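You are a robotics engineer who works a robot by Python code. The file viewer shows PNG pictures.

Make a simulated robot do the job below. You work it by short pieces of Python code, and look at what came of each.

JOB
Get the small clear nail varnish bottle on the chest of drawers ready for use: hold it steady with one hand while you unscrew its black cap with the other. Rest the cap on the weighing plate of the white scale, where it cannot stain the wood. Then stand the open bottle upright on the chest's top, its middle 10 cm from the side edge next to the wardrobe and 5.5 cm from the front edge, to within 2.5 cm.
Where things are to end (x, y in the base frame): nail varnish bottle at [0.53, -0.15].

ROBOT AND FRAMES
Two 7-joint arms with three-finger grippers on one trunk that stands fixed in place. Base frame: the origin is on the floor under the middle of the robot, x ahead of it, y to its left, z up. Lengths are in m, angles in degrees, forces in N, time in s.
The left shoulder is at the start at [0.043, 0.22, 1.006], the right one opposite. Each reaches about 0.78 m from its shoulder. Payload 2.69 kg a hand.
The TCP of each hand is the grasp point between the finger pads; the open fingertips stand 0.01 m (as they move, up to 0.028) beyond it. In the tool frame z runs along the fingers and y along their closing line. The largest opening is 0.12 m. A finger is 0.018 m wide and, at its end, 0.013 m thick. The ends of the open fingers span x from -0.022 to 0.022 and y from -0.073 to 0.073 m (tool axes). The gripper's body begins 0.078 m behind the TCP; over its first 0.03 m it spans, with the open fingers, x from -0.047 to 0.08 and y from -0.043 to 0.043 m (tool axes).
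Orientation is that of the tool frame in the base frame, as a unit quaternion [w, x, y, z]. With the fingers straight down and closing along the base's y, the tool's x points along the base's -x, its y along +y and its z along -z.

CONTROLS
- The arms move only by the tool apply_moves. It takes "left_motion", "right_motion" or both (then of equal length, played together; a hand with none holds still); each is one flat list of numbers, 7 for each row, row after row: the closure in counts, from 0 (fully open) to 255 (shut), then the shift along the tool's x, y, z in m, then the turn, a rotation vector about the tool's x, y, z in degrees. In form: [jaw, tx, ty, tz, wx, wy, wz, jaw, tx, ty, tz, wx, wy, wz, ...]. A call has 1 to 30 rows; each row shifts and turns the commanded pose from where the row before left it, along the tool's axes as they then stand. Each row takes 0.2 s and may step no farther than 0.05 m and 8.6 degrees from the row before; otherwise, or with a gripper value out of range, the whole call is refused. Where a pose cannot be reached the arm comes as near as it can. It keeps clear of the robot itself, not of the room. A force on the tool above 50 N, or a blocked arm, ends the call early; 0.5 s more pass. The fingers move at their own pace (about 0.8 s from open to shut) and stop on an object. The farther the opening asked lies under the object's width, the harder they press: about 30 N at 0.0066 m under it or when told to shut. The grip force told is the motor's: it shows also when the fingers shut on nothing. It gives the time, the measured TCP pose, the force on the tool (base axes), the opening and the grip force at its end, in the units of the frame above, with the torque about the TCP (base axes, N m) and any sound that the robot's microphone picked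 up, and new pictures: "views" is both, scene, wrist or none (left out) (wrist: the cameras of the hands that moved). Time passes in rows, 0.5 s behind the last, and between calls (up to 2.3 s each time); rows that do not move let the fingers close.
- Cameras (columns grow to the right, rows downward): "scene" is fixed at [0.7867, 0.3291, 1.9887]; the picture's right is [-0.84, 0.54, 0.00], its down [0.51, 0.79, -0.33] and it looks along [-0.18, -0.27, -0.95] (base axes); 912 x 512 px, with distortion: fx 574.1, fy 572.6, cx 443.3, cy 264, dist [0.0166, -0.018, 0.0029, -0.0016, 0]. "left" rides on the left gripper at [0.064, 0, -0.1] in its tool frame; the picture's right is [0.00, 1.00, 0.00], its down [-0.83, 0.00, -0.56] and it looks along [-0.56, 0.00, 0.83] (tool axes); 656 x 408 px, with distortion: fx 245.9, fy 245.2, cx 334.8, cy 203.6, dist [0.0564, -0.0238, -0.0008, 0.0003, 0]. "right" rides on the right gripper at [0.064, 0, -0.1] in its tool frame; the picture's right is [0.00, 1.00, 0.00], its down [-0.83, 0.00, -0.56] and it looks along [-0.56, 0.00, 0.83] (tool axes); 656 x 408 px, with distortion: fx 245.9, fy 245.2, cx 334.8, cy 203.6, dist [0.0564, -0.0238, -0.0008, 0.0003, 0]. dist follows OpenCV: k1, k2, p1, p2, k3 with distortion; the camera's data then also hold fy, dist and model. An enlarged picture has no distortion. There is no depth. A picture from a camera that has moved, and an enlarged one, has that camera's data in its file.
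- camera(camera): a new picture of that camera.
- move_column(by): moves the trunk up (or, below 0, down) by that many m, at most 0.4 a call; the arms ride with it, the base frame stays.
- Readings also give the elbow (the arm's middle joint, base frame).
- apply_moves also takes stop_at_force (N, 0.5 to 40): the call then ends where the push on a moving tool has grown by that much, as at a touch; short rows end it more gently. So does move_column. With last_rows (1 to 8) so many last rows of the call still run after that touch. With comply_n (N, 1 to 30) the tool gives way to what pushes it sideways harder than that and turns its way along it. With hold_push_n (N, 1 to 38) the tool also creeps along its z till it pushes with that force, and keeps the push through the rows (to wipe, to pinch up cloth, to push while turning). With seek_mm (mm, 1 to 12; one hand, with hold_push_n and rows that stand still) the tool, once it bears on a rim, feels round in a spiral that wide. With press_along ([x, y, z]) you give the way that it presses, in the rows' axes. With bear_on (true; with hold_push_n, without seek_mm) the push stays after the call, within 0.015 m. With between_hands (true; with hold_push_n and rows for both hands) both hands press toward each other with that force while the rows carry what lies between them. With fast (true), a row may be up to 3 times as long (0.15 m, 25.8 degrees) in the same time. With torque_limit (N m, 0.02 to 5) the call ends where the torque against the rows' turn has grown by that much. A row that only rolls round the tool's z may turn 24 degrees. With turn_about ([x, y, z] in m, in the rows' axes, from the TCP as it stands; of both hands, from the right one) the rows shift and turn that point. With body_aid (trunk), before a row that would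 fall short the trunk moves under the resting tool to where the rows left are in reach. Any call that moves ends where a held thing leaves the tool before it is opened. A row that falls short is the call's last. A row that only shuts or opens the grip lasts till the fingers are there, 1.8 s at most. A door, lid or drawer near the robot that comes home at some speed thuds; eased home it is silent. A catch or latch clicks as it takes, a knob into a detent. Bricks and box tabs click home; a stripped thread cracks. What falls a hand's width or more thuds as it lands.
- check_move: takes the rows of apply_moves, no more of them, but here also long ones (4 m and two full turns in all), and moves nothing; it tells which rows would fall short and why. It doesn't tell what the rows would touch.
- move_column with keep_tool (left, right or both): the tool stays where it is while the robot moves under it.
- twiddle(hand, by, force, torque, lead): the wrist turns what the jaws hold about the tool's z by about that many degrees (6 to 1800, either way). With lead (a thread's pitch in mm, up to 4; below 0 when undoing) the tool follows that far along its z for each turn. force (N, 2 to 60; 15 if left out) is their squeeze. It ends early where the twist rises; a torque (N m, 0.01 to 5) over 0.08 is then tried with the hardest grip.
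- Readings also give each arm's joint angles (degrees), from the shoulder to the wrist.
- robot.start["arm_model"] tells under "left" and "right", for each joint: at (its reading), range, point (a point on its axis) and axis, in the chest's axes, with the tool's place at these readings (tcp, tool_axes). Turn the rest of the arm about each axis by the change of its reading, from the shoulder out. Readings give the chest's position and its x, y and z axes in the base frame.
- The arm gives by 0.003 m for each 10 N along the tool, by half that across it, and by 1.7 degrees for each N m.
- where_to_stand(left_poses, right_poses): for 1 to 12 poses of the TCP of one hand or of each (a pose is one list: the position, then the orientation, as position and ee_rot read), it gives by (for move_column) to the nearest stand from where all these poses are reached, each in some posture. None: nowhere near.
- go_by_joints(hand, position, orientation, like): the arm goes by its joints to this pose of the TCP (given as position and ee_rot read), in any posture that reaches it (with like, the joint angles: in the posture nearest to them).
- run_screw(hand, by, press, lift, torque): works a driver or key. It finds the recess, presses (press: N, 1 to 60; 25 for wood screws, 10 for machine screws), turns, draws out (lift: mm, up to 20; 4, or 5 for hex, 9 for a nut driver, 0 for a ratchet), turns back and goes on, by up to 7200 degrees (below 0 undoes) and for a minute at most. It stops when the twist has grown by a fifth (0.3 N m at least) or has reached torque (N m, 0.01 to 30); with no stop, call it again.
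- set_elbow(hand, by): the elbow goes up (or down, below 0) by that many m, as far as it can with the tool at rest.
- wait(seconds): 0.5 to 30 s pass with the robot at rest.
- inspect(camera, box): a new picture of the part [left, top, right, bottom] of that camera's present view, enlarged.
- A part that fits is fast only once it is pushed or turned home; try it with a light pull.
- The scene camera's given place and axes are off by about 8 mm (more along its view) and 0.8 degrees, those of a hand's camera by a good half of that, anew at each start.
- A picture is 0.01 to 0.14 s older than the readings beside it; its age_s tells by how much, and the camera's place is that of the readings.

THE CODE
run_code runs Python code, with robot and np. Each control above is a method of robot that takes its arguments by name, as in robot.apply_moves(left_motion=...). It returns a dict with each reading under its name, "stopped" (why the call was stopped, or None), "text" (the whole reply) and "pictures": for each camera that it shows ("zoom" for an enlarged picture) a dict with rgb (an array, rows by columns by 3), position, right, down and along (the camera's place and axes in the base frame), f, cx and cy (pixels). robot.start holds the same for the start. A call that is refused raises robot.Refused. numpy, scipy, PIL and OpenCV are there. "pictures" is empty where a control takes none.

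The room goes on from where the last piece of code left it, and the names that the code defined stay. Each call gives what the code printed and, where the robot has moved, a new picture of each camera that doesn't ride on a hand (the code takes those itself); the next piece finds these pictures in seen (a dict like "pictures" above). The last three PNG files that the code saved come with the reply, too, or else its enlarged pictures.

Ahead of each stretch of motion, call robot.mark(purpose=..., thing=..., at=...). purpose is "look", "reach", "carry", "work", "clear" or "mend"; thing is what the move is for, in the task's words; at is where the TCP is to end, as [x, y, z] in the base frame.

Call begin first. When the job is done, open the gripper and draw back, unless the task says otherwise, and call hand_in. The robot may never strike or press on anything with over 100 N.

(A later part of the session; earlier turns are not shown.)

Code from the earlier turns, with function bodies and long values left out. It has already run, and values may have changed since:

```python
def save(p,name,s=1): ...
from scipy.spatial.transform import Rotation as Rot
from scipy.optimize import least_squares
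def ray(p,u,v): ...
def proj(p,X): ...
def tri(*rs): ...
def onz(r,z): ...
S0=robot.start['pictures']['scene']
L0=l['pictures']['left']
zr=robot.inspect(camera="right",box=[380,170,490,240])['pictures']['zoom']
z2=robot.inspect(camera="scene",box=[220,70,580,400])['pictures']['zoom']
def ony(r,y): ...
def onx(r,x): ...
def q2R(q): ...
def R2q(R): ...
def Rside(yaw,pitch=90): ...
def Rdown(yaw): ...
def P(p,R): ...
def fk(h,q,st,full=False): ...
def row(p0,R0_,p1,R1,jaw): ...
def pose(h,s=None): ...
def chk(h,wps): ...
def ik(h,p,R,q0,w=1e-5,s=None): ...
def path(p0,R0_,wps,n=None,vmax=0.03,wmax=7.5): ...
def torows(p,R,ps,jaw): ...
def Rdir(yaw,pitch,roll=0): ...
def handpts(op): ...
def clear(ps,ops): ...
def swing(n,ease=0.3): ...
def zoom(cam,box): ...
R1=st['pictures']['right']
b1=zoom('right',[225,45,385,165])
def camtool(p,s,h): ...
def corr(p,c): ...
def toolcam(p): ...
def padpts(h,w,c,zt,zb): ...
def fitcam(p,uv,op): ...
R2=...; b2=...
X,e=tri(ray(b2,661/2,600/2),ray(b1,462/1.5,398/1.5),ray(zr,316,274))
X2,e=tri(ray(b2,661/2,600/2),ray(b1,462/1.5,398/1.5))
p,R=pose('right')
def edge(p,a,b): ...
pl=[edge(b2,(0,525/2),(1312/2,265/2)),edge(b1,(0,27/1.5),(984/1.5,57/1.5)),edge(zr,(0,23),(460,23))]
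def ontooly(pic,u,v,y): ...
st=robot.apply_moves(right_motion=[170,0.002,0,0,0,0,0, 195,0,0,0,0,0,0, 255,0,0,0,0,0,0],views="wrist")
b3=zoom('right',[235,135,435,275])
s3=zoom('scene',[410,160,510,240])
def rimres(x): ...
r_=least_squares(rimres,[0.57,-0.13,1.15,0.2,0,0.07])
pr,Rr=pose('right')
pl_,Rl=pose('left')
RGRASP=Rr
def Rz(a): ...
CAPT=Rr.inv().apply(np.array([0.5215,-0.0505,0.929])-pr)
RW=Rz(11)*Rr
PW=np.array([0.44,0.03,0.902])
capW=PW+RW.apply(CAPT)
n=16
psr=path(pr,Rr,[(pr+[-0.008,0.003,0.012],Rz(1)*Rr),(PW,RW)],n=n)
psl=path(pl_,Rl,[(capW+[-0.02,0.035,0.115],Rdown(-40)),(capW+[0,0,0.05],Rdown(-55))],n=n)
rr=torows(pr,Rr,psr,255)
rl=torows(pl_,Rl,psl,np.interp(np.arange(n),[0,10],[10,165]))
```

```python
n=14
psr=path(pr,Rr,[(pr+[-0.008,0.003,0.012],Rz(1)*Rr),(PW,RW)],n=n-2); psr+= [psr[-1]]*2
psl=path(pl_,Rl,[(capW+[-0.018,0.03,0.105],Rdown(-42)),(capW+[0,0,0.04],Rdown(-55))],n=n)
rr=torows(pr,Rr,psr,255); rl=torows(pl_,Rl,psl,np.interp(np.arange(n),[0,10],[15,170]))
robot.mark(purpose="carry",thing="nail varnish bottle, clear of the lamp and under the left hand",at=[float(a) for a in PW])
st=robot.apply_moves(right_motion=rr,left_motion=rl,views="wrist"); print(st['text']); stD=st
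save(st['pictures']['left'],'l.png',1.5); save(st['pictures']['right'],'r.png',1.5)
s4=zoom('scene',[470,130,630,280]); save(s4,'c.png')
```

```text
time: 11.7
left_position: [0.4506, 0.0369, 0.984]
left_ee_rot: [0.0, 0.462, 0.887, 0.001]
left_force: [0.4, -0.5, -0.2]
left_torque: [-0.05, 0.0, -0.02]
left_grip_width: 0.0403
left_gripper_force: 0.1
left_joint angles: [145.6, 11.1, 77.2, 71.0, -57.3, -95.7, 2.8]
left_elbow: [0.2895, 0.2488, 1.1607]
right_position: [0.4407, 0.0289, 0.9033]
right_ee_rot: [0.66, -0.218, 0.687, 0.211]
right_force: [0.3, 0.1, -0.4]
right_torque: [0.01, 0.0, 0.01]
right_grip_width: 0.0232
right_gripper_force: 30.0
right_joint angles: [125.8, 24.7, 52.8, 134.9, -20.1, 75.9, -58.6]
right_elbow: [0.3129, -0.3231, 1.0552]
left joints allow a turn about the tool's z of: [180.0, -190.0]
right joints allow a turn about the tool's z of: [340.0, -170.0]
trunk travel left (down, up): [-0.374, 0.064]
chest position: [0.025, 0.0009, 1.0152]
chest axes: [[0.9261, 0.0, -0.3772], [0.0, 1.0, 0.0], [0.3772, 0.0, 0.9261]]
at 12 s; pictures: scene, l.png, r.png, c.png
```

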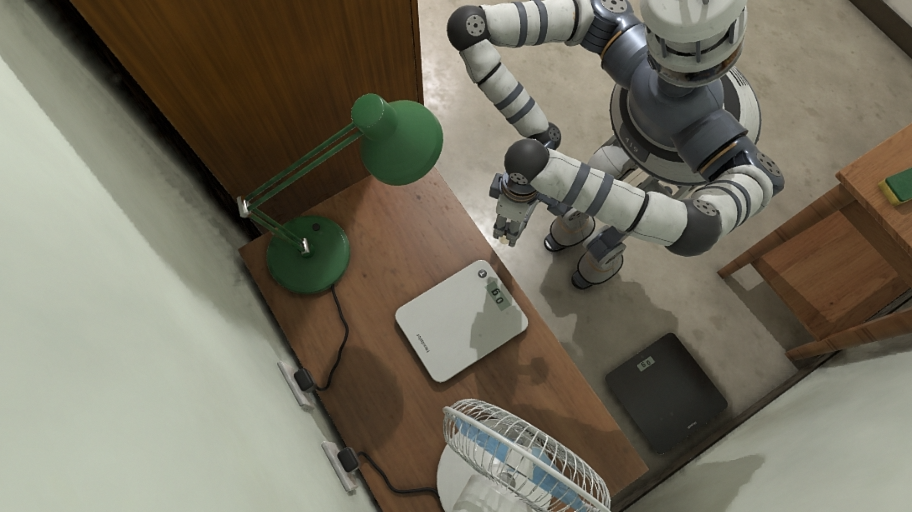

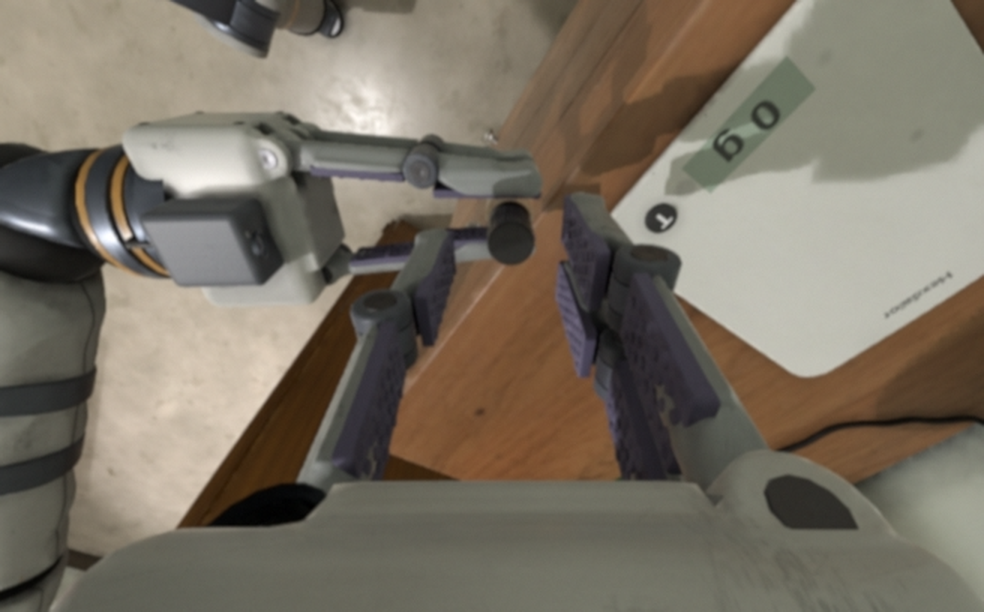

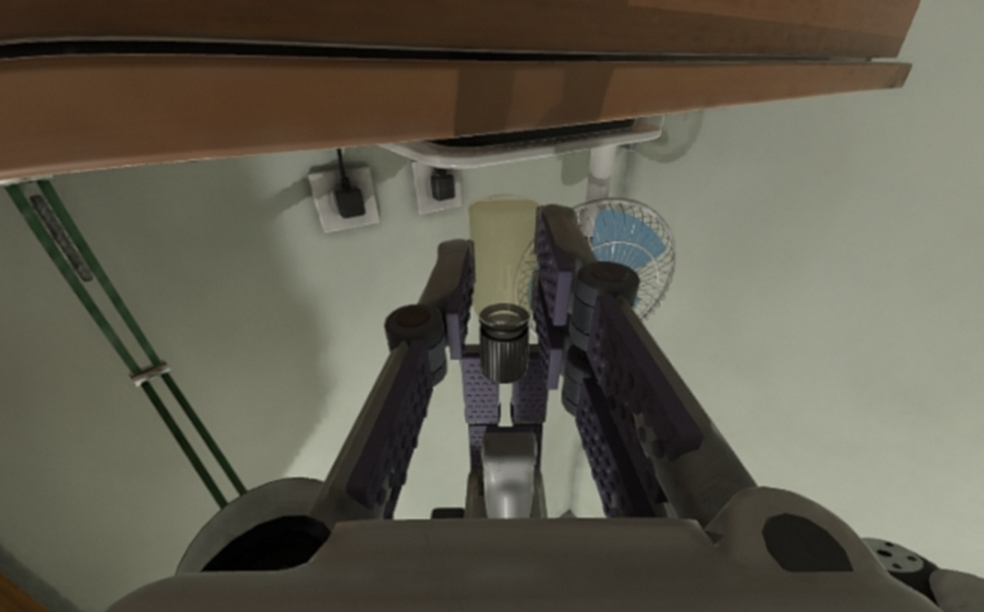

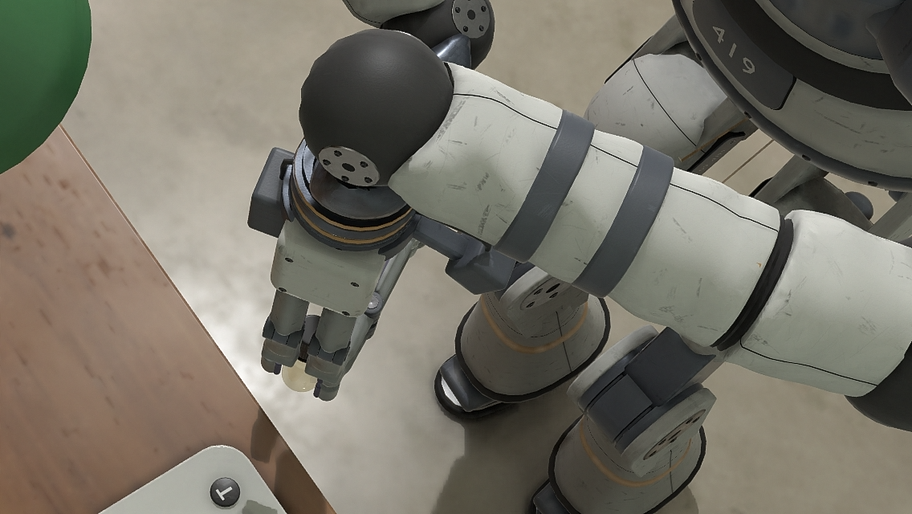

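```python
l4=zoom('left',[240,100,440,260]); save(l4,'a.png',2)
r4=zoom('right',[260,190,410,340]); save(r4,'b.png',2)
r4b=zoom('right',[250,120,420,265]); save(r4b,'c.png',2)
l4s=zoom('left',[395,20,656,260])
```

```text
at 12 s; pictures: a.png, b.png, c.png
```

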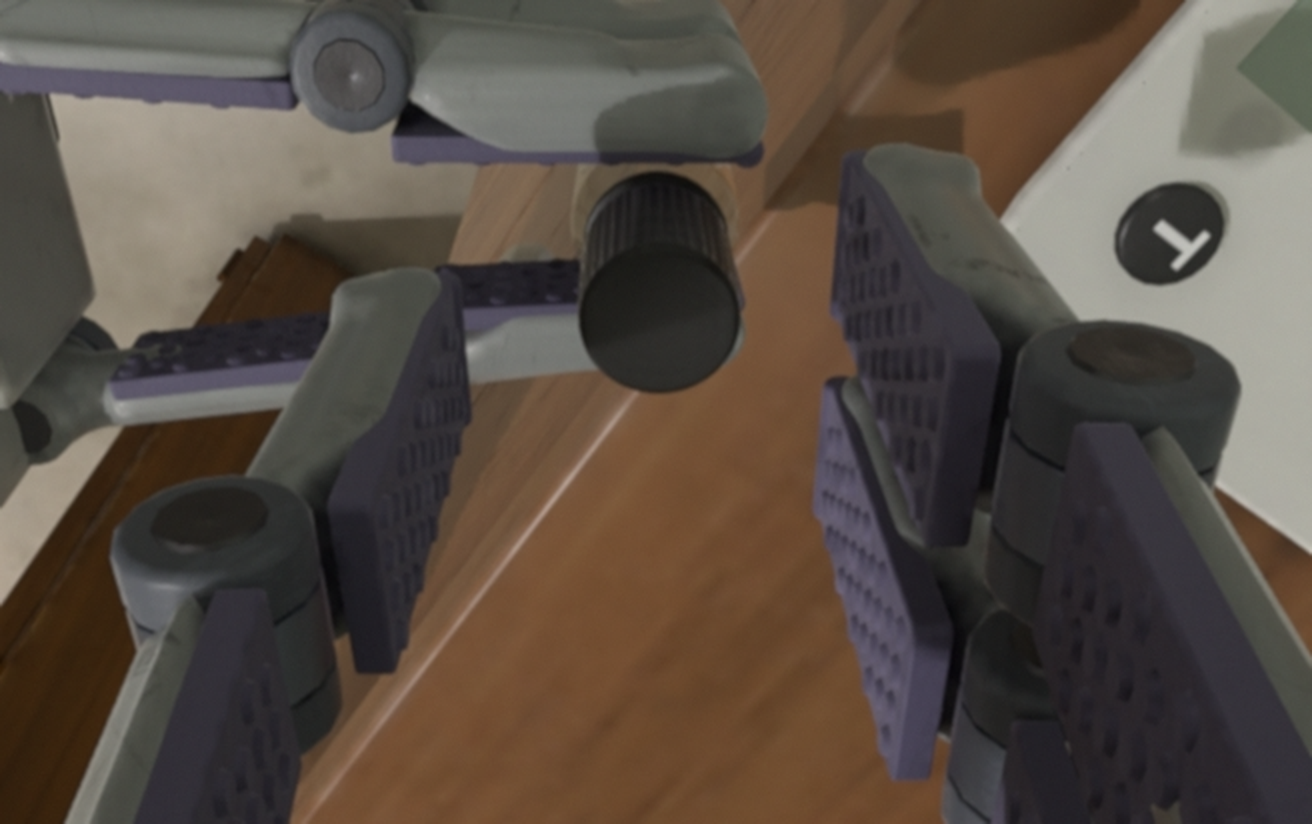

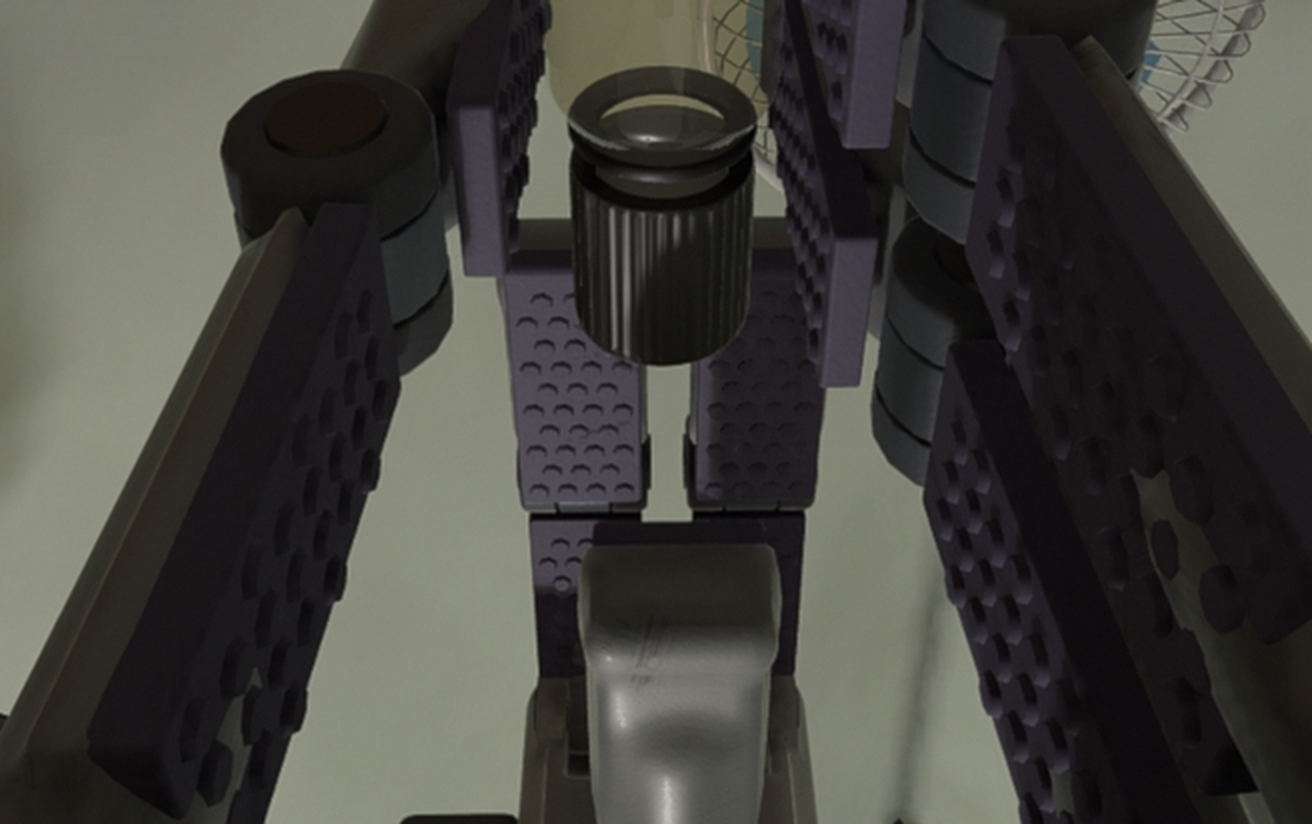

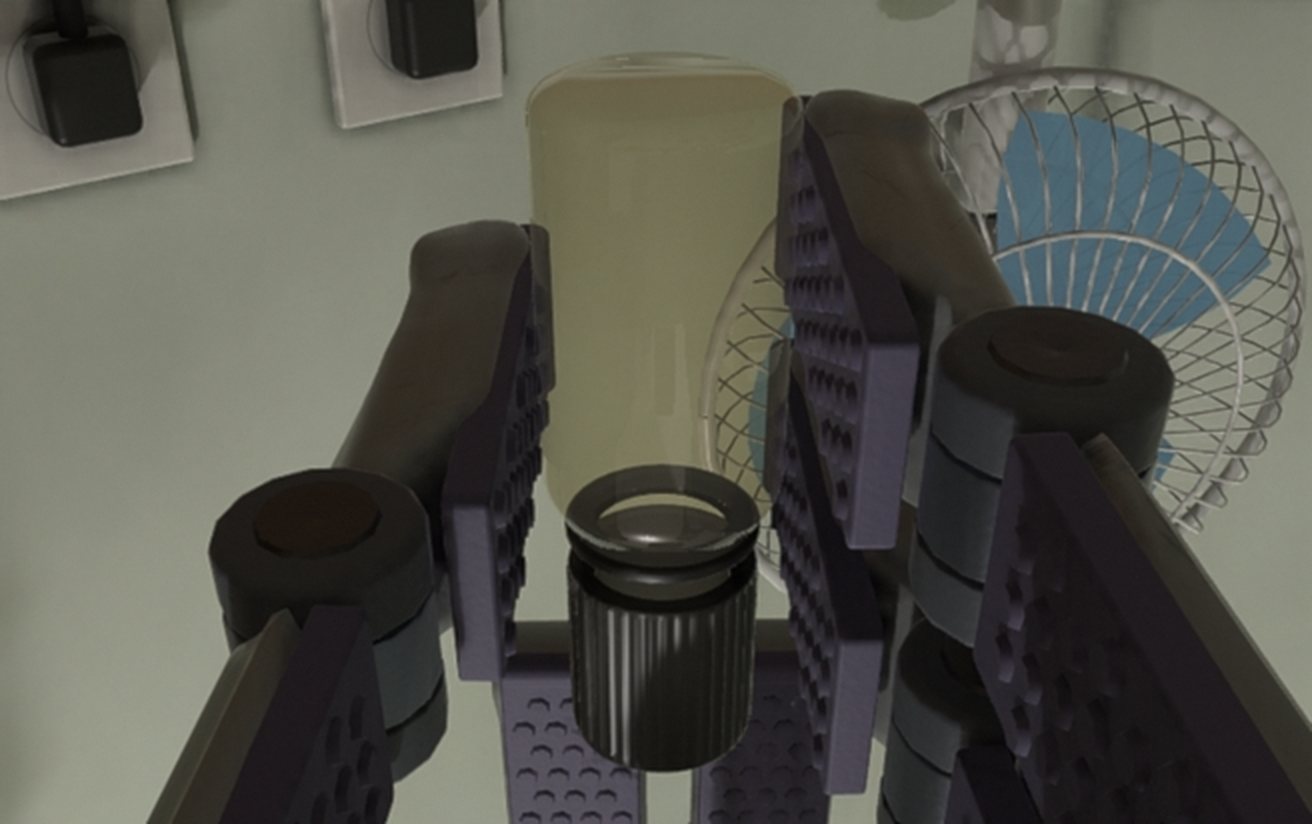

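```python
pr,Rr=pose('right'); pl_,Rl=pose('left')
cap=pr+Rr.apply(CAPT); print('cap by kinematics',cap.round(4),Rl.inv().apply(cap-pl_).round(4))
fw=Rl.as_matrix()[:,1]
def onplane(r,p,n):
    o,d=r; return (o+d*((p-o)@n)/(d@n)).round(4)
print('double tip',onplane(ray(r4,668/2,262/2),pl_+0.0205*fw,fw),'single tip',onplane(ray(r4,680/2,521/2),pl_-0.0205*fw,fw))
print('cap near top rim',onplane(ray(r4,662/2,365/2),cap-0.0095*fw,fw),'near bottom rim',onplane(ray(r4,662/2,211/2),cap-0.0095*fw,fw))
print('cap from left cam',onz(ray(l4,660/2,319/2),cap[2]))
print('bottle axis',(Rr*RGRASP.inv()).apply([0,0,1]).round(4))
print('button',tri(ray(l4,1170/2,234/2),ray(b1,926/1.5,185/1.5)),tri(ray(l4,1170/2,234/2),ray(L0,427/1.5,297/1.5)))
```

```text
cap by kinematics [0.4511 0.0353 0.9453] [-0.0016 -0.0006  0.0387]
double tip [0.4669 0.0495 0.9532] single tip [0.4328 0.0266 0.9533]
cap near top rim [0.4425 0.0311 0.9418] near bottom rim [0.4425 0.0311 0.9219]
cap from left cam [0.4536 0.0395 0.9453]
bottle axis [3.7e-03 6.0e-04 1.0e+00]
button (array([0.5357, 0.0767, 0.8785]), [0.0015, 0.0015]) (array([0.538 , 0.0767, 0.8692]), [0.0015, 0.0015])
at 12 s; pictures: none, as the robot has not moved
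```

```python
tgt=pl_+Rl.apply([-0.0013,0.0008,0.026])
ps=path(pl_,Rl,[(tgt,Rl)],n=5)
robot.mark(purpose="reach",thing="black cap",at=[float(a) for a in tgt])
st=robot.apply_moves(left_motion=torows(pl_,Rl,ps,[170,174,180,188,192]),views="wrist"); print(st['text']); stE=st
l5=zoom('left',[240,100,440,260]); save(l5,'a.png',2)
r5=zoom('right',[260,170,410,320]); save(r5,'b.png',2)
```

```text
time: 13.5
left_position: [0.4511, 0.0363, 0.9596]
left_ee_rot: [0.0, 0.462, 0.887, 0.0]
left_force: [0.0, -0.7, 0.7]
left_torque: [-0.02, 0.01, 0.0]
left_grip_width: 0.0286
left_gripper_force: 0.1
left_joint angles: [144.0, 11.8, 75.5, 74.2, -58.3, -92.1, 4.0]
left_elbow: [0.2947, 0.2547, 1.1534]
right_position: [0.4407, 0.0289, 0.9034]
right_ee_rot: [0.662, -0.216, 0.686, 0.21]
right_force: [0.7, -0.5, -1.0]
right_torque: [0.01, -0.03, 0.01]
right_grip_width: 0.0232
right_gripper_force: 29.6
right_joint angles: [125.8, 24.7, 52.8, 134.9, -20.0, 75.9, -58.6]
right_elbow: [0.3129, -0.3231, 1.0552]
left joints allow a turn about the tool's z of: [180.0, -200.0]
trunk travel left (down, up): [-0.374, 0.064]
chest position: [0.025, 0.0009, 1.0152]
chest axes: [[0.9261, 0.0, -0.3772], [0.0, 1.0, 0.0], [0.3772, 0.0, 0.9261]]
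at 14 s; pictures: scene, a.png, b.png
```

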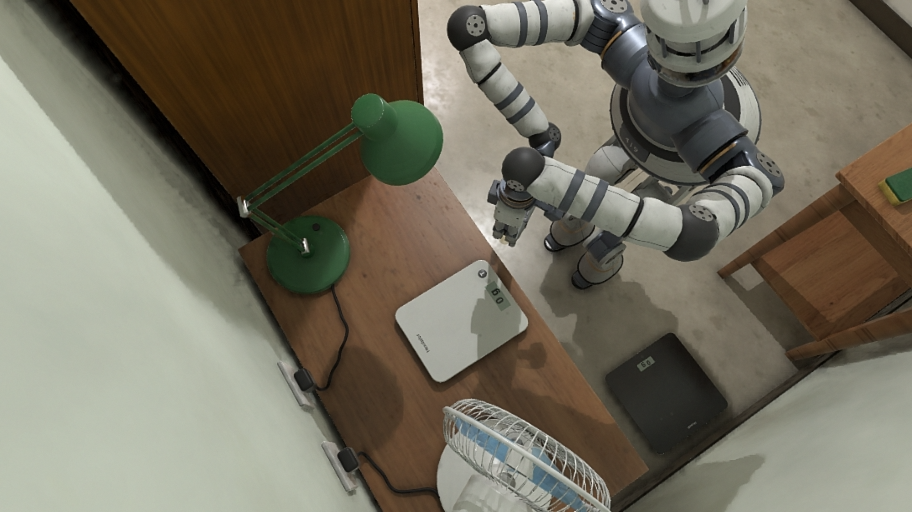

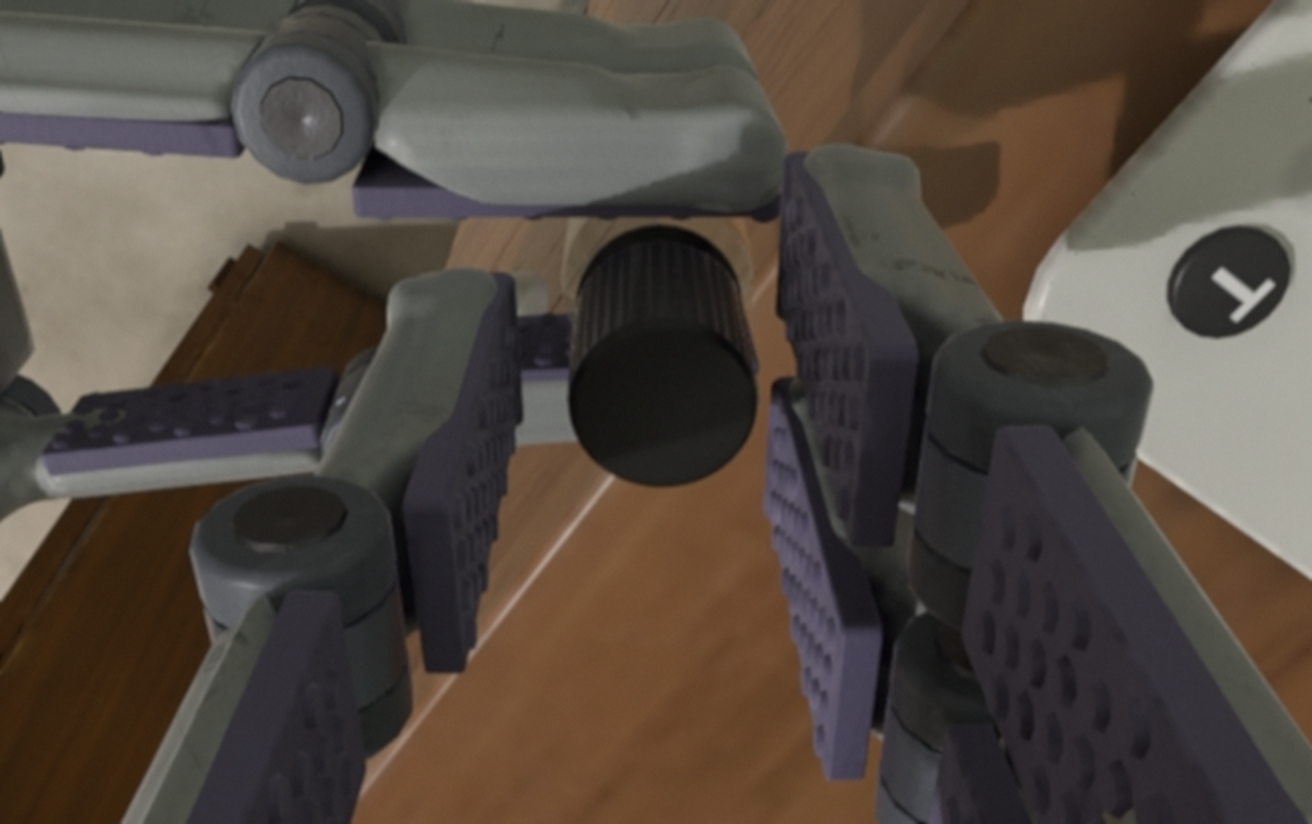

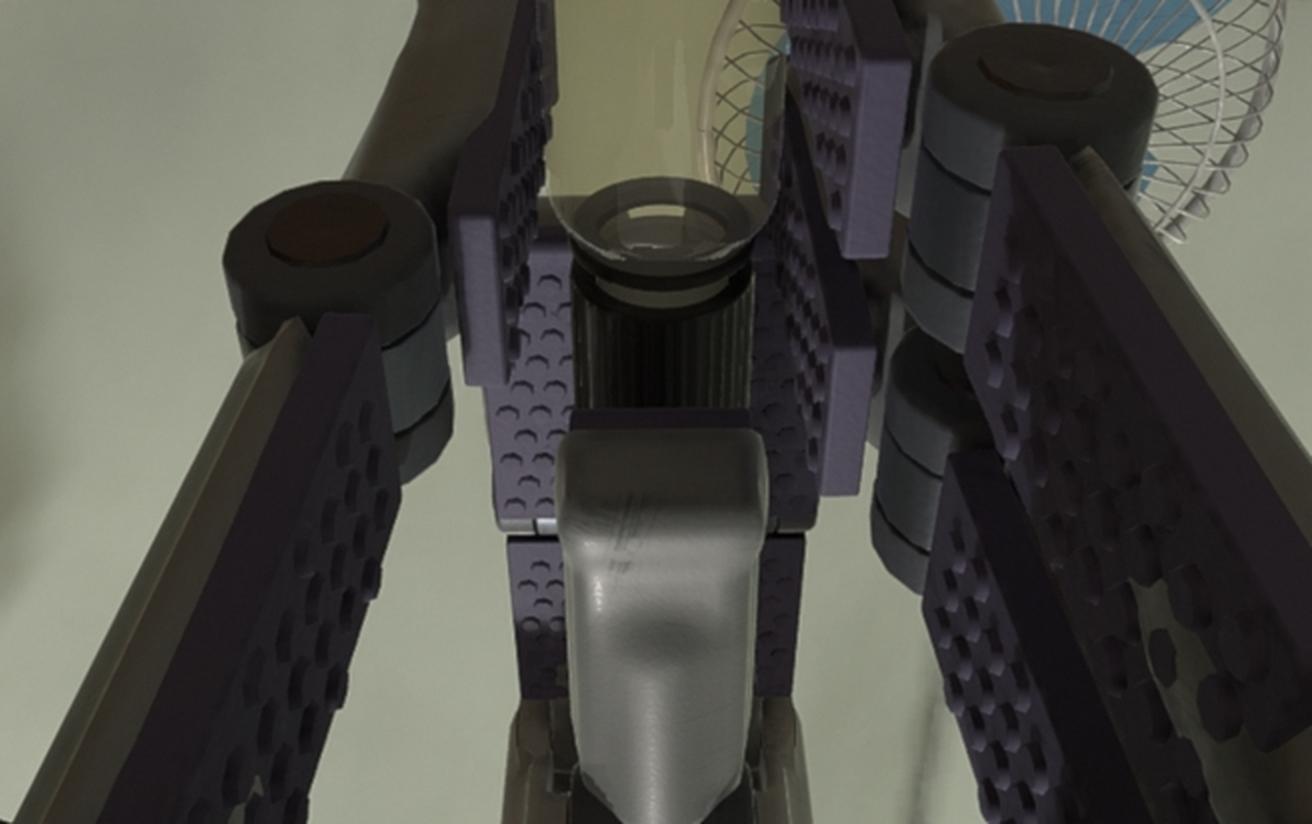

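```python
robot.mark(purpose="work",thing="black cap: unscrew it",at=[0.452,0.037,0.962])
st=robot.apply_moves(left_motion=[205,0,0.0008,0.001,0,0,0, 255,0,0,0,0,0,0]); print(st['text'])
if np.linalg.norm(st['left_force'])<8 and 0.014<st['left_grip_width']<0.022:
    st=robot.twiddle(hand="left",by=-540,force=30,torque=0.6,lead=-2.5); print(st['text'])
l6=zoom('left',[240,100,440,260]); save(l6,'a.png',2)
r6=zoom('right',[250,150,420,310]); save(r6,'b.png',2)
```

```text
time: 14.2
left_position: [0.4517, 0.0372, 0.9576]
left_ee_rot: [0.0, 0.462, 0.887, 0.0]
left_force: [0.3, 0.3, 1.8]
left_torque: [-0.02, -0.01, -0.01]
left_grip_width: 0.0186
left_gripper_force: 29.9
left_joint angles: [143.9, 11.9, 75.4, 74.2, -58.3, -92.0, 3.8]
left_elbow: [0.2947, 0.2547, 1.1534]
right_position: [0.4406, 0.0289, 0.903]
right_ee_rot: [0.661, -0.216, 0.687, 0.21]
right_force: [-1.0, -0.6, -1.8]
right_torque: [0.05, -0.01, 0.0]
right_grip_width: 0.0232
right_gripper_force: 29.9
right_joint angles: [125.7, 24.7, 52.7, 134.9, -20.1, 76.0, -58.6]
right_elbow: [0.3129, -0.3231, 1.0552]
left joints allow a turn about the tool's z of: [180.0, -200.0]
trunk travel left (down, up): [-0.374, 0.064]
chest position: [0.025, 0.0009, 1.0152]
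chest axes: [[0.9261, 0.0, -0.3772], [0.0, 1.0, 0.0], [0.3772, 0.0, 0.9261]]
time: 27.2
left_position: [0.4531, 0.0362, 0.9653]
left_ee_rot: [-0.005, 0.888, -0.459, 0.003]
left_force: [0.3, 0.1, -0.2]
left_torque: [-0.01, 0.0, 0.01]
left_grip_width: 0.0186
left_gripper_force: 30.5
left_joint angles: [169.7, -9.3, 26.2, 73.4, -7.5, -73.4, 154.4]
left_elbow: [0.2161, 0.163, 1.2344]
right_position: [0.4406, 0.0291, 0.9031]
right_ee_rot: [0.662, -0.216, 0.687, 0.21]
right_force: [-0.5, 0.1, -0.3]
right_torque: [-0.01, 0.04, 0.02]
right_grip_width: 0.0228
right_gripper_force: 30.3
right_joint angles: [125.7, 24.6, 52.8, 134.9, -20.1, 76.0, -58.6]
right_elbow: [0.3129, -0.3231, 1.0552]
trunk travel left (down, up): [-0.375, 0.063]
chest position: [0.0249, 0.0009, 1.0153]
chest axes: [[0.9262, 0.0, -0.377], [0.0, 1.0, 0.0], [0.377, 0.0, 0.9262]]
fingers rolled: -360.0
strokes: 3
stopped: it has come off its thread and is still held
at 27 s; pictures: scene, a.png, b.png
```

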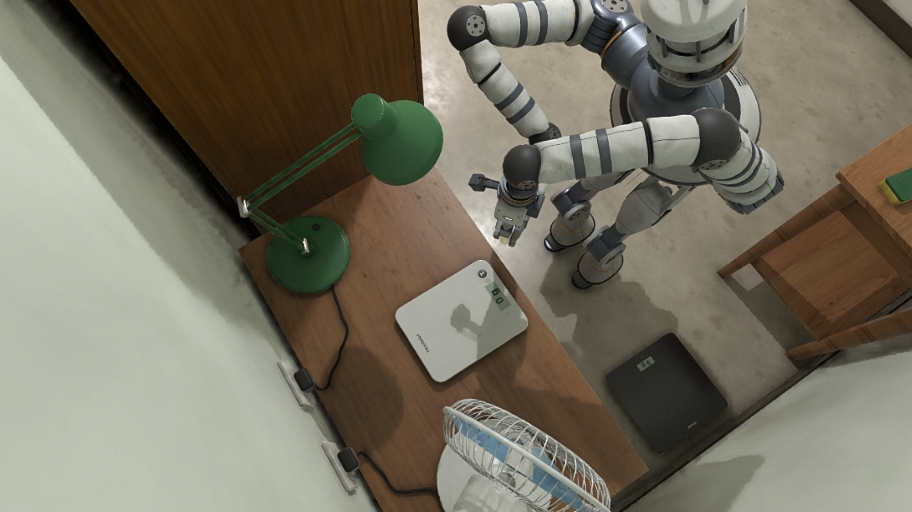

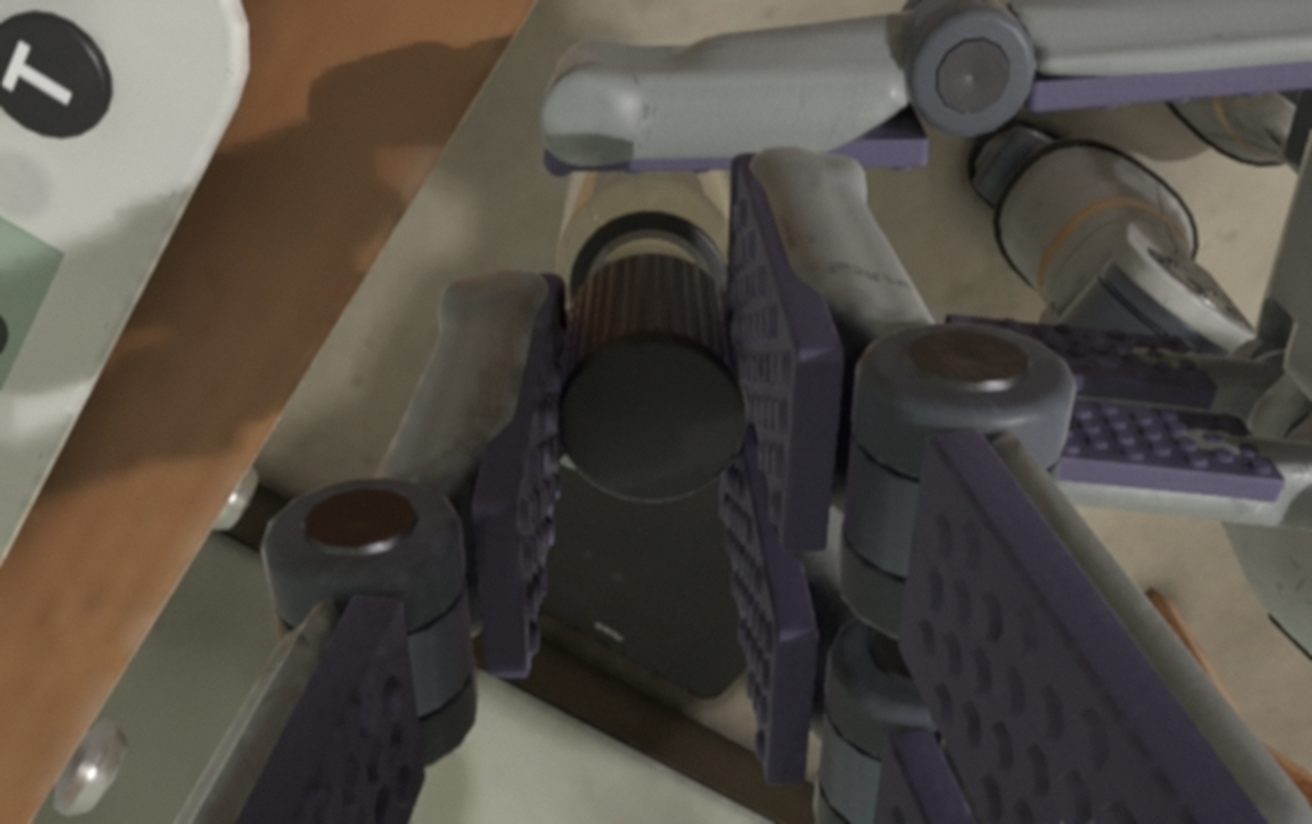

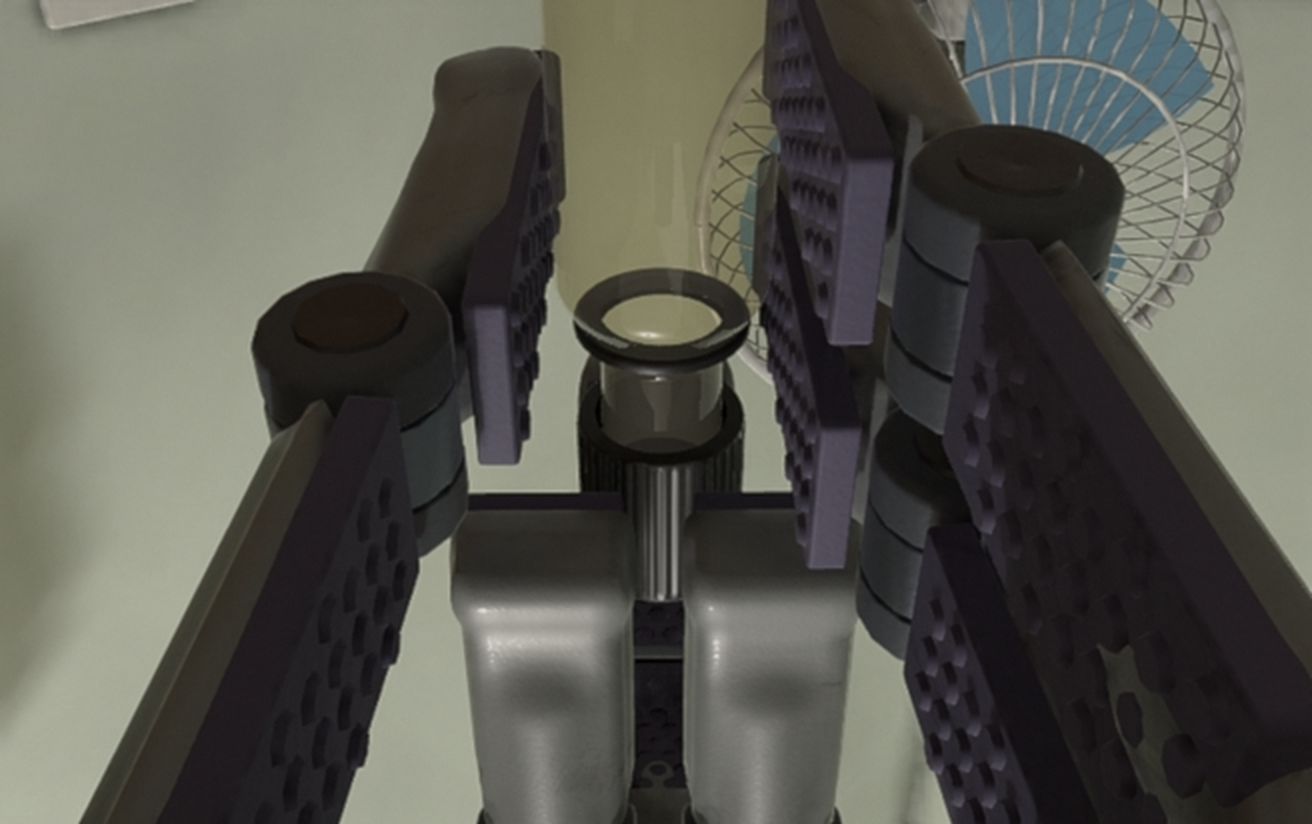

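```python
pr,Rr=pose('right'); pl_,Rl=pose('left')
print('cap bottom',onplane(ray(r6,662/2,463/2),pl_-0.0095*fw,fw),'tips',onplane(ray(r6,600/2,493/2),pl_-0.0097*fw,fw))
print('plate edge',onx(ray(b1,984/1.5,178/1.5),0.512),ony(ray(b1,700/1.5,167/1.5),0.051),ony(ray(b1,450/1.5,154/1.5),0.051))
print('fan',tri(ray(S0,522,452),ray(R1,597/1.5,252/1.5),ray(R2,748/1.5,329/1.5)),onz(ray(S0,462,400),1.18),onz(ray(S0,607,485),1.18))
def Rlean(yaw,t): return Rot.from_euler('y',-t,degrees=True)*Rdown(yaw)
for x,t in ((0.595,5),(0.60,5),(0.60,6),(0.605,7)):
    RS=Rlean(100,t); PS=np.array([x,0.14,0.877])-0.034*RS.as_matrix()[:,2]
    ps=path(pl_,Rl,[(pl_+[0,0,0.018],Rl),(pl_+[0.025,0.022,0.028],Rlean(120,2)),(PS+[-0.025,-0.015,0.04],Rlean(103,t)),(PS+[0,0,0.01],RS)],vmax=0.02)
    print(x,t,len(ps),robot.check_move(left_motion=torows(pl_,Rl,ps+[(PS-[0,0,0.004],RS),(PS-0.03*RS.as_matrix()[:,2],RS)],255))['text'])
for a,b in ps: print(a.round(4))
```

```text
cap bottom [0.4442 0.0325 0.9313] tips [0.4479 0.0268 0.9354]
plate edge [0.512  0.0603 0.8766] [0.5782 0.051  0.8768] [0.6722 0.051  0.8767]
fan (array([0.6814, 0.375 , 1.1084]), [0.0044, 0.0228, 0.0233]) [0.7212 0.2751 1.18  ] [0.6213 0.4688 1.18  ]
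0.595 5 15 every row is in reach
0.6 5 16 every row is in reach
0.6 6 16 every row is in reach
0.605 7 16 every row is in reach
[0.4531 0.0362 0.9732]
[0.4531 0.0362 0.982 ]
[0.4564 0.0392 0.9876]
[0.4683 0.0499 0.992 ]
[0.4815 0.0609 0.9932]
[0.4946 0.0708 0.9915]
[0.5089 0.0811 0.9876]
[0.5238 0.0913 0.9818]
[0.5385 0.1011 0.9745]
[0.5525 0.1102 0.9665]
[0.5651 0.1182 0.9584]
[0.576  0.1251 0.9507]
[0.5848 0.1306 0.9423]
[0.5919 0.1348 0.9335]
[0.5973 0.1379 0.926 ]
[0.6009 0.14   0.9207]
at 27 s; pictures: scene
```

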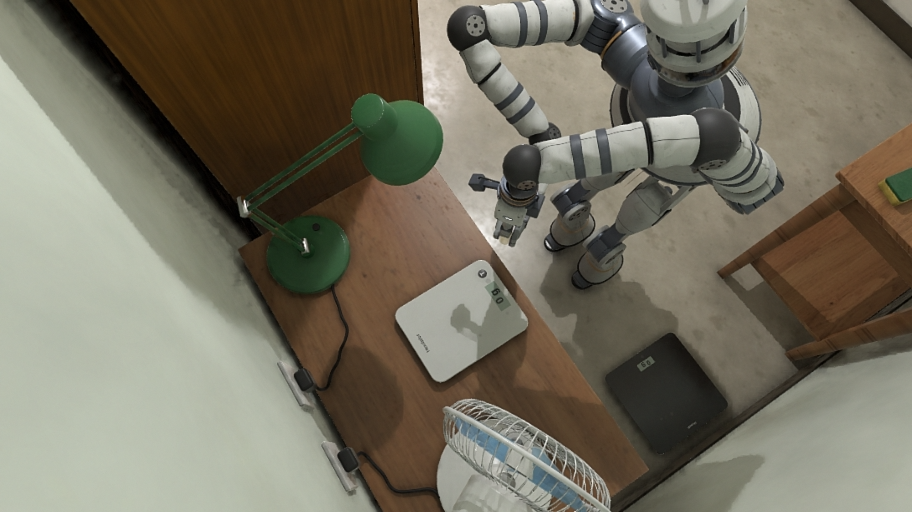

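```python
RS=Rlean(105,5); PS=np.array([0.598,0.14,0.877])-0.034*RS.as_matrix()[:,2]
ps=path(pl_,Rl,[(pl_+[0,0,0.023],Rl),(pl_+[0.025,0.022,0.030],Rlean(121,2)),(PS+[-0.025,-0.015,0.04],Rlean(107,5)),(PS+[0,0,0.011],RS)],vmax=0.02)
rows=torows(pl_,Rl,ps,255); c=robot.check_move(left_motion=rows); print(c['text'])
if c['text'].startswith('every'):
    robot.mark(purpose="carry",thing="black cap, to the weighing plate of the white scale",at=[float(a) for a in PS])
    st=robot.apply_moves(left_motion=rows,views="wrist"); print(st['text']); stF=st
    save(st['pictures']['left'],'l.png',1.5)
    r7=zoom('right',[230,80,440,260]); save(r7,'b.png',2)
```

```text
every row is in reach
time: 30.8
left_position: [0.5942, 0.1408, 0.9215]
left_ee_rot: [-0.027, 0.794, -0.607, 0.032]
left_force: [0.0, -0.1, 0.6]
left_torque: [0.02, -0.01, 0.01]
left_grip_width: 0.0186
left_gripper_force: 29.7
left_joint angles: [139.6, -2.9, 22.8, 30.0, -20.1, -84.5, 119.0]
left_elbow: [0.3106, 0.1958, 1.1208]
right_position: [0.4407, 0.0292, 0.9032]
right_ee_rot: [0.661, -0.217, 0.687, 0.21]
right_force: [0.4, 0.0, 0.2]
right_torque: [0.02, 0.01, -0.01]
right_grip_width: 0.0228
right_gripper_force: 29.4
right_joint angles: [125.8, 24.6, 52.8, 134.9, -20.1, 76.0, -58.6]
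right_elbow: [0.3129, -0.3231, 1.0552]
left joints allow a turn about the tool's z of: [300.0, -60.0]
trunk travel left (down, up): [-0.375, 0.063]
chest position: [0.0251, 0.001, 1.0151]
chest axes: [[0.926, 0.0, -0.3775], [0.0, 1.0, -0.0001], [0.3775, 0.0001, 0.926]]
at 31 s; pictures: scene, l.png, b.png
```

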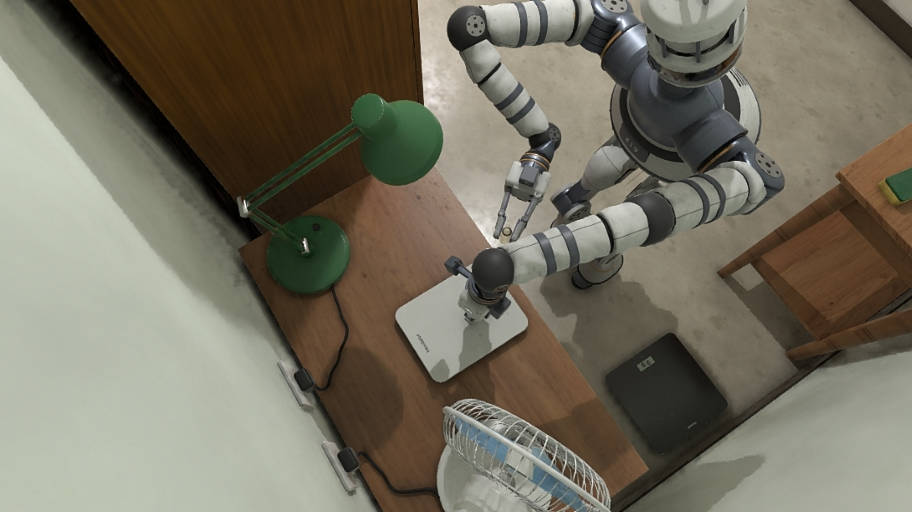

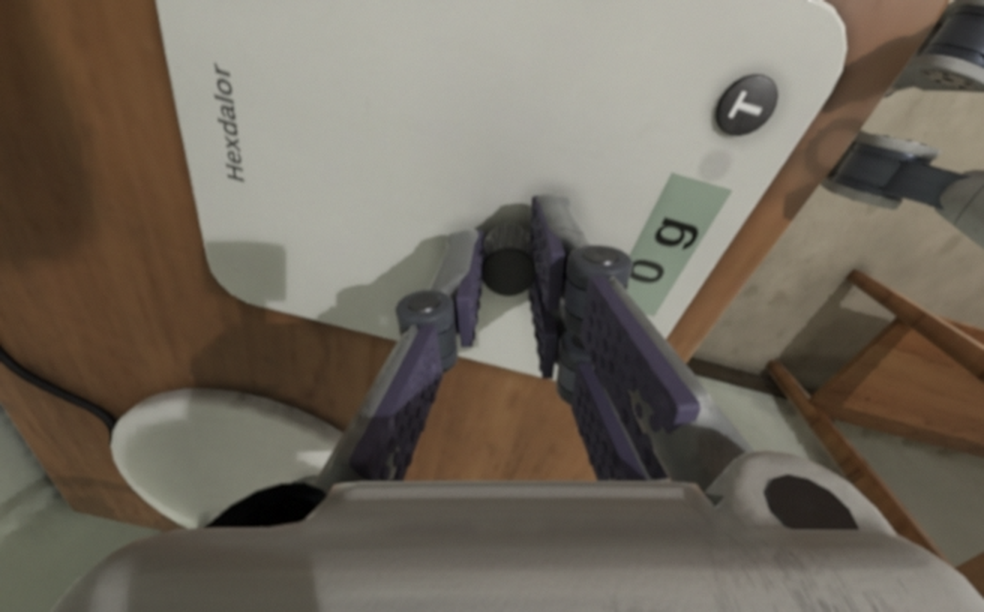

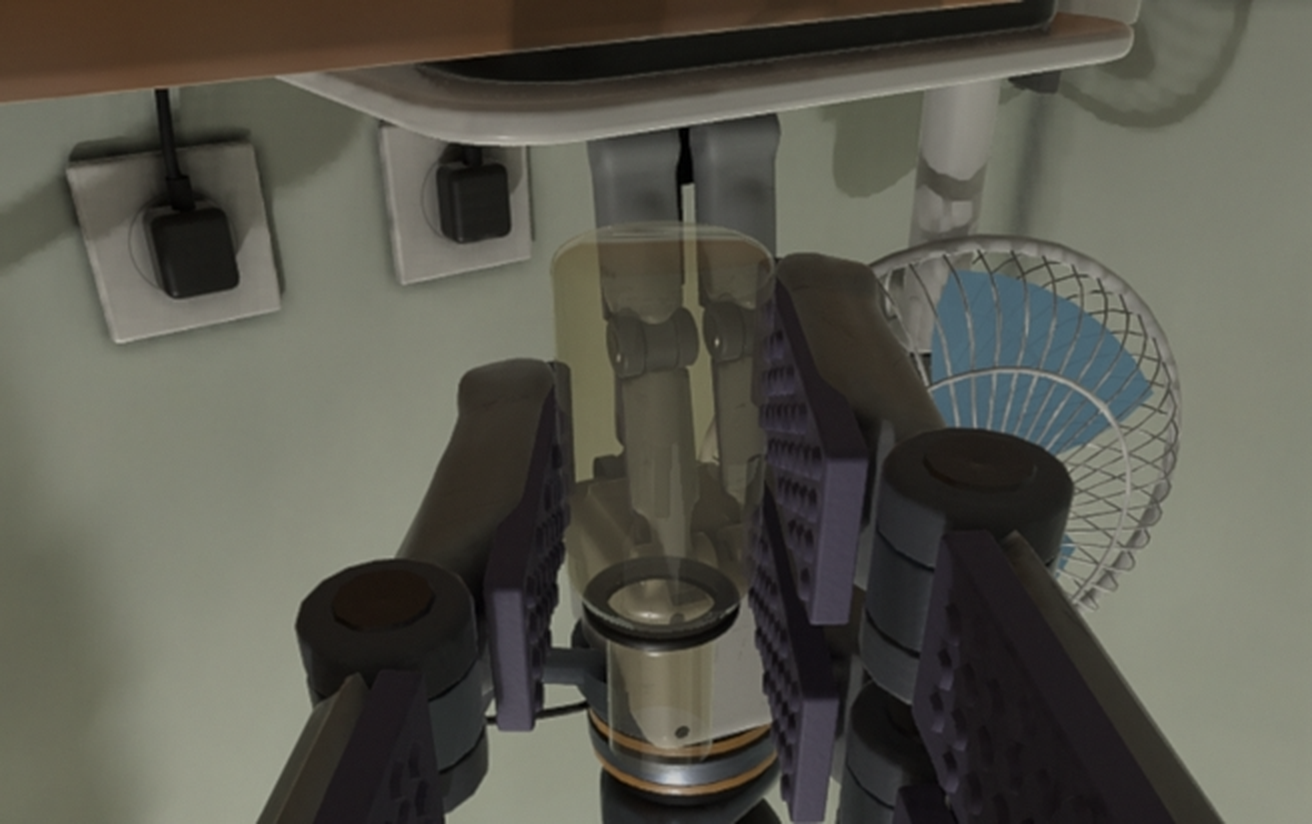

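```python
pl_,Rl=pose('left')
ps=[(pl_-[0,0,d/1000],Rl) for d in np.cumsum([3,3,1.5,1.2,1,1,1,1,1,1])]
st=robot.apply_moves(left_motion=torows(pl_,Rl,ps,255),stop_at_force=2.0,views="wrist"); print(st['text'])
l8=zoom('left',[250,90,510,260]); save(l8,'a.png',1.5)
```

```text
time: 33.1
left_position: [0.5946, 0.1412, 0.9106]
left_ee_rot: [-0.028, 0.794, -0.607, 0.033]
left_force: [0.0, -0.4, 0.9]
left_torque: [-0.01, 0.04, -0.01]
left_grip_width: 0.0186
left_gripper_force: 29.5
left_joint angles: [139.5, -2.6, 22.5, 32.0, -20.1, -82.4, 119.3]
left_elbow: [0.3131, 0.1963, 1.1161]
right_position: [0.4406, 0.0291, 0.903]
right_ee_rot: [0.662, -0.216, 0.687, 0.21]
right_force: [0.0, 0.7, -0.7]
right_torque: [-0.02, 0.03, -0.01]
right_grip_width: 0.0228
right_gripper_force: 30.3
right_joint angles: [125.8, 24.6, 52.8, 134.9, -20.1, 76.0, -58.6]
right_elbow: [0.3129, -0.3231, 1.0552]
left joints allow a turn about the tool's z of: [300.0, -60.0]
trunk travel left (down, up): [-0.375, 0.063]
chest position: [0.025, 0.0009, 1.0151]
chest axes: [[0.926, 0.0, -0.3775], [0.0, 1.0, 0.0], [0.3775, 0.0, 0.926]]
stopped in row 9 (left hand): the force on the tool changed by as much as was asked; the commanded pose now lies on the row's line, as far along as the tool got
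at 33 s; pictures: scene, a.png
```

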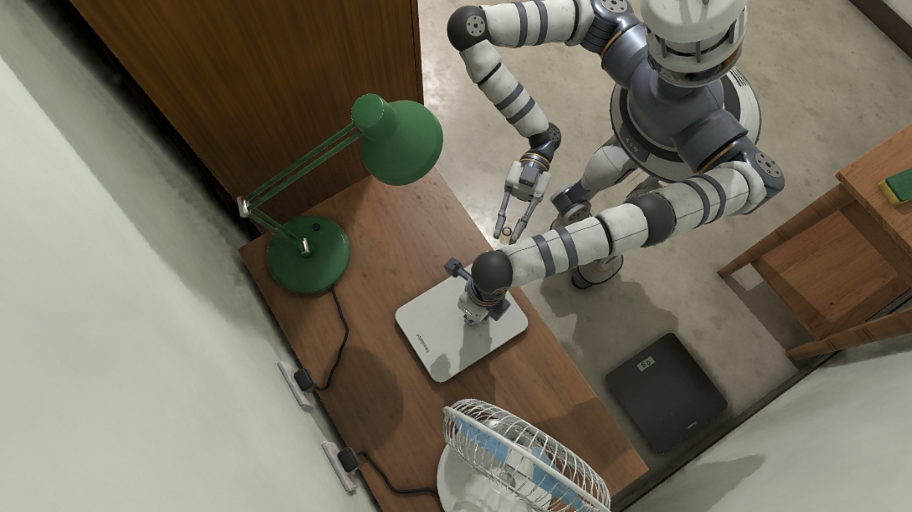

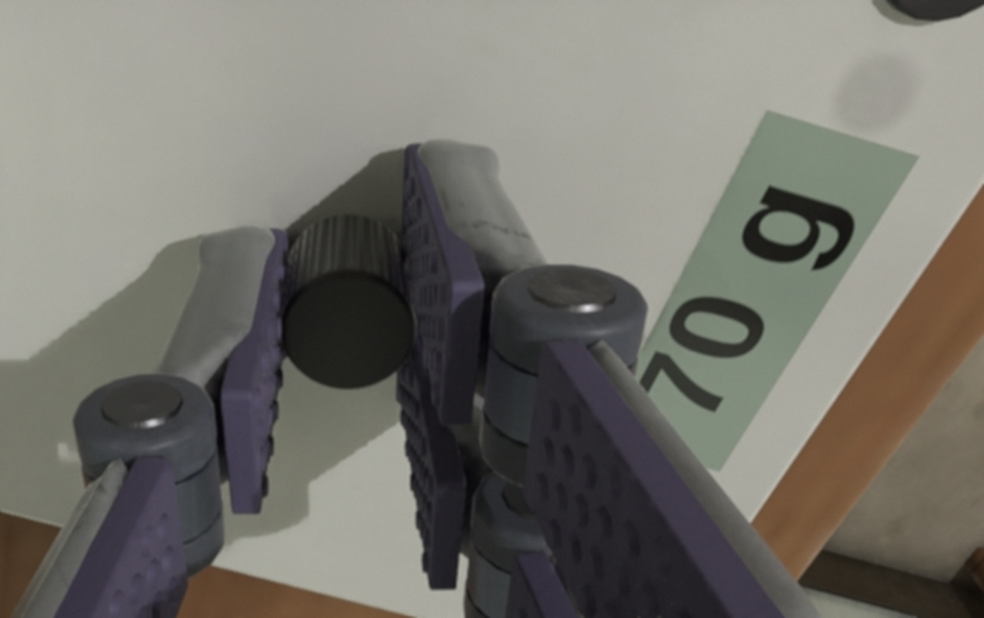

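```python
pl_,Rl=pose('left')
END=np.array([0.47,0.21,1.01])
ps=[(pl_,Rl)]*2+path(pl_,Rl,[(pl_-0.03*Rl.as_matrix()[:,2],Rl),(pl_+[-0.04,0.02,0.065],Rl),(END,Rlean(95,5))],vmax=0.025)
jaw=[205,178]+[170]*(len(ps)-2)
rows=torows(pl_,Rl,ps,jaw); c=robot.check_move(left_motion=rows); print(c['text'])
for a,b in ps[:6]: print(a.round(4))
if c['text'].startswith('every'):
    robot.mark(purpose="clear",thing="black cap",at=[float(a) for a in END])
    st=robot.apply_moves(left_motion=rows,views="wrist"); print(st['text']); stG=st
    L9=st['pictures']['left']; save(L9,'l.png',1.5)
    s9=zoom('scene',[380,200,560,390]); save(s9,'b.png',1.3)
```

```text
every row is in reach
[0.5946 0.1412 0.9106]
[0.5946 0.1412 0.9106]
[0.5943 0.1411 0.9204]
[0.593  0.1411 0.9342]
[0.5887 0.1423 0.9485]
[0.5747 0.1498 0.9625]
time: 37.1
left_position: [0.4707, 0.2111, 1.0093]
left_ee_rot: [-0.03, 0.737, -0.675, 0.036]
left_force: [1.0, 0.5, -0.6]
left_torque: [-0.02, -0.02, 0.02]
left_grip_width: 0.0395
left_gripper_force: 0.1
left_joint angles: [169.8, 25.4, 39.1, 80.6, -40.8, -81.8, 124.8]
left_elbow: [0.206, 0.3298, 1.2225]
right_position: [0.4406, 0.029, 0.903]
right_ee_rot: [0.661, -0.217, 0.686, 0.211]
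right_force: [-0.7, 0.4, 0.0]
right_torque: [0.03, 0.0, 0.0]
right_grip_width: 0.0228
right_gripper_force: 29.9
right_joint angles: [125.9, 24.7, 52.8, 135.0, -20.0, 76.0, -58.6]
right_elbow: [0.3148, -0.3185, 1.0534]
left joints allow a turn about the tool's z of: [310.0, -40.0]
trunk travel left (down, up): [-0.375, 0.063]
chest position: [0.0251, 0.0008, 1.0147]
chest axes: [[0.9256, 0.0, -0.3784], [0.0, 1.0, 0.0001], [0.3784, -0.0001, 0.9256]]
at 37 s; pictures: scene, l.png, b.png
```

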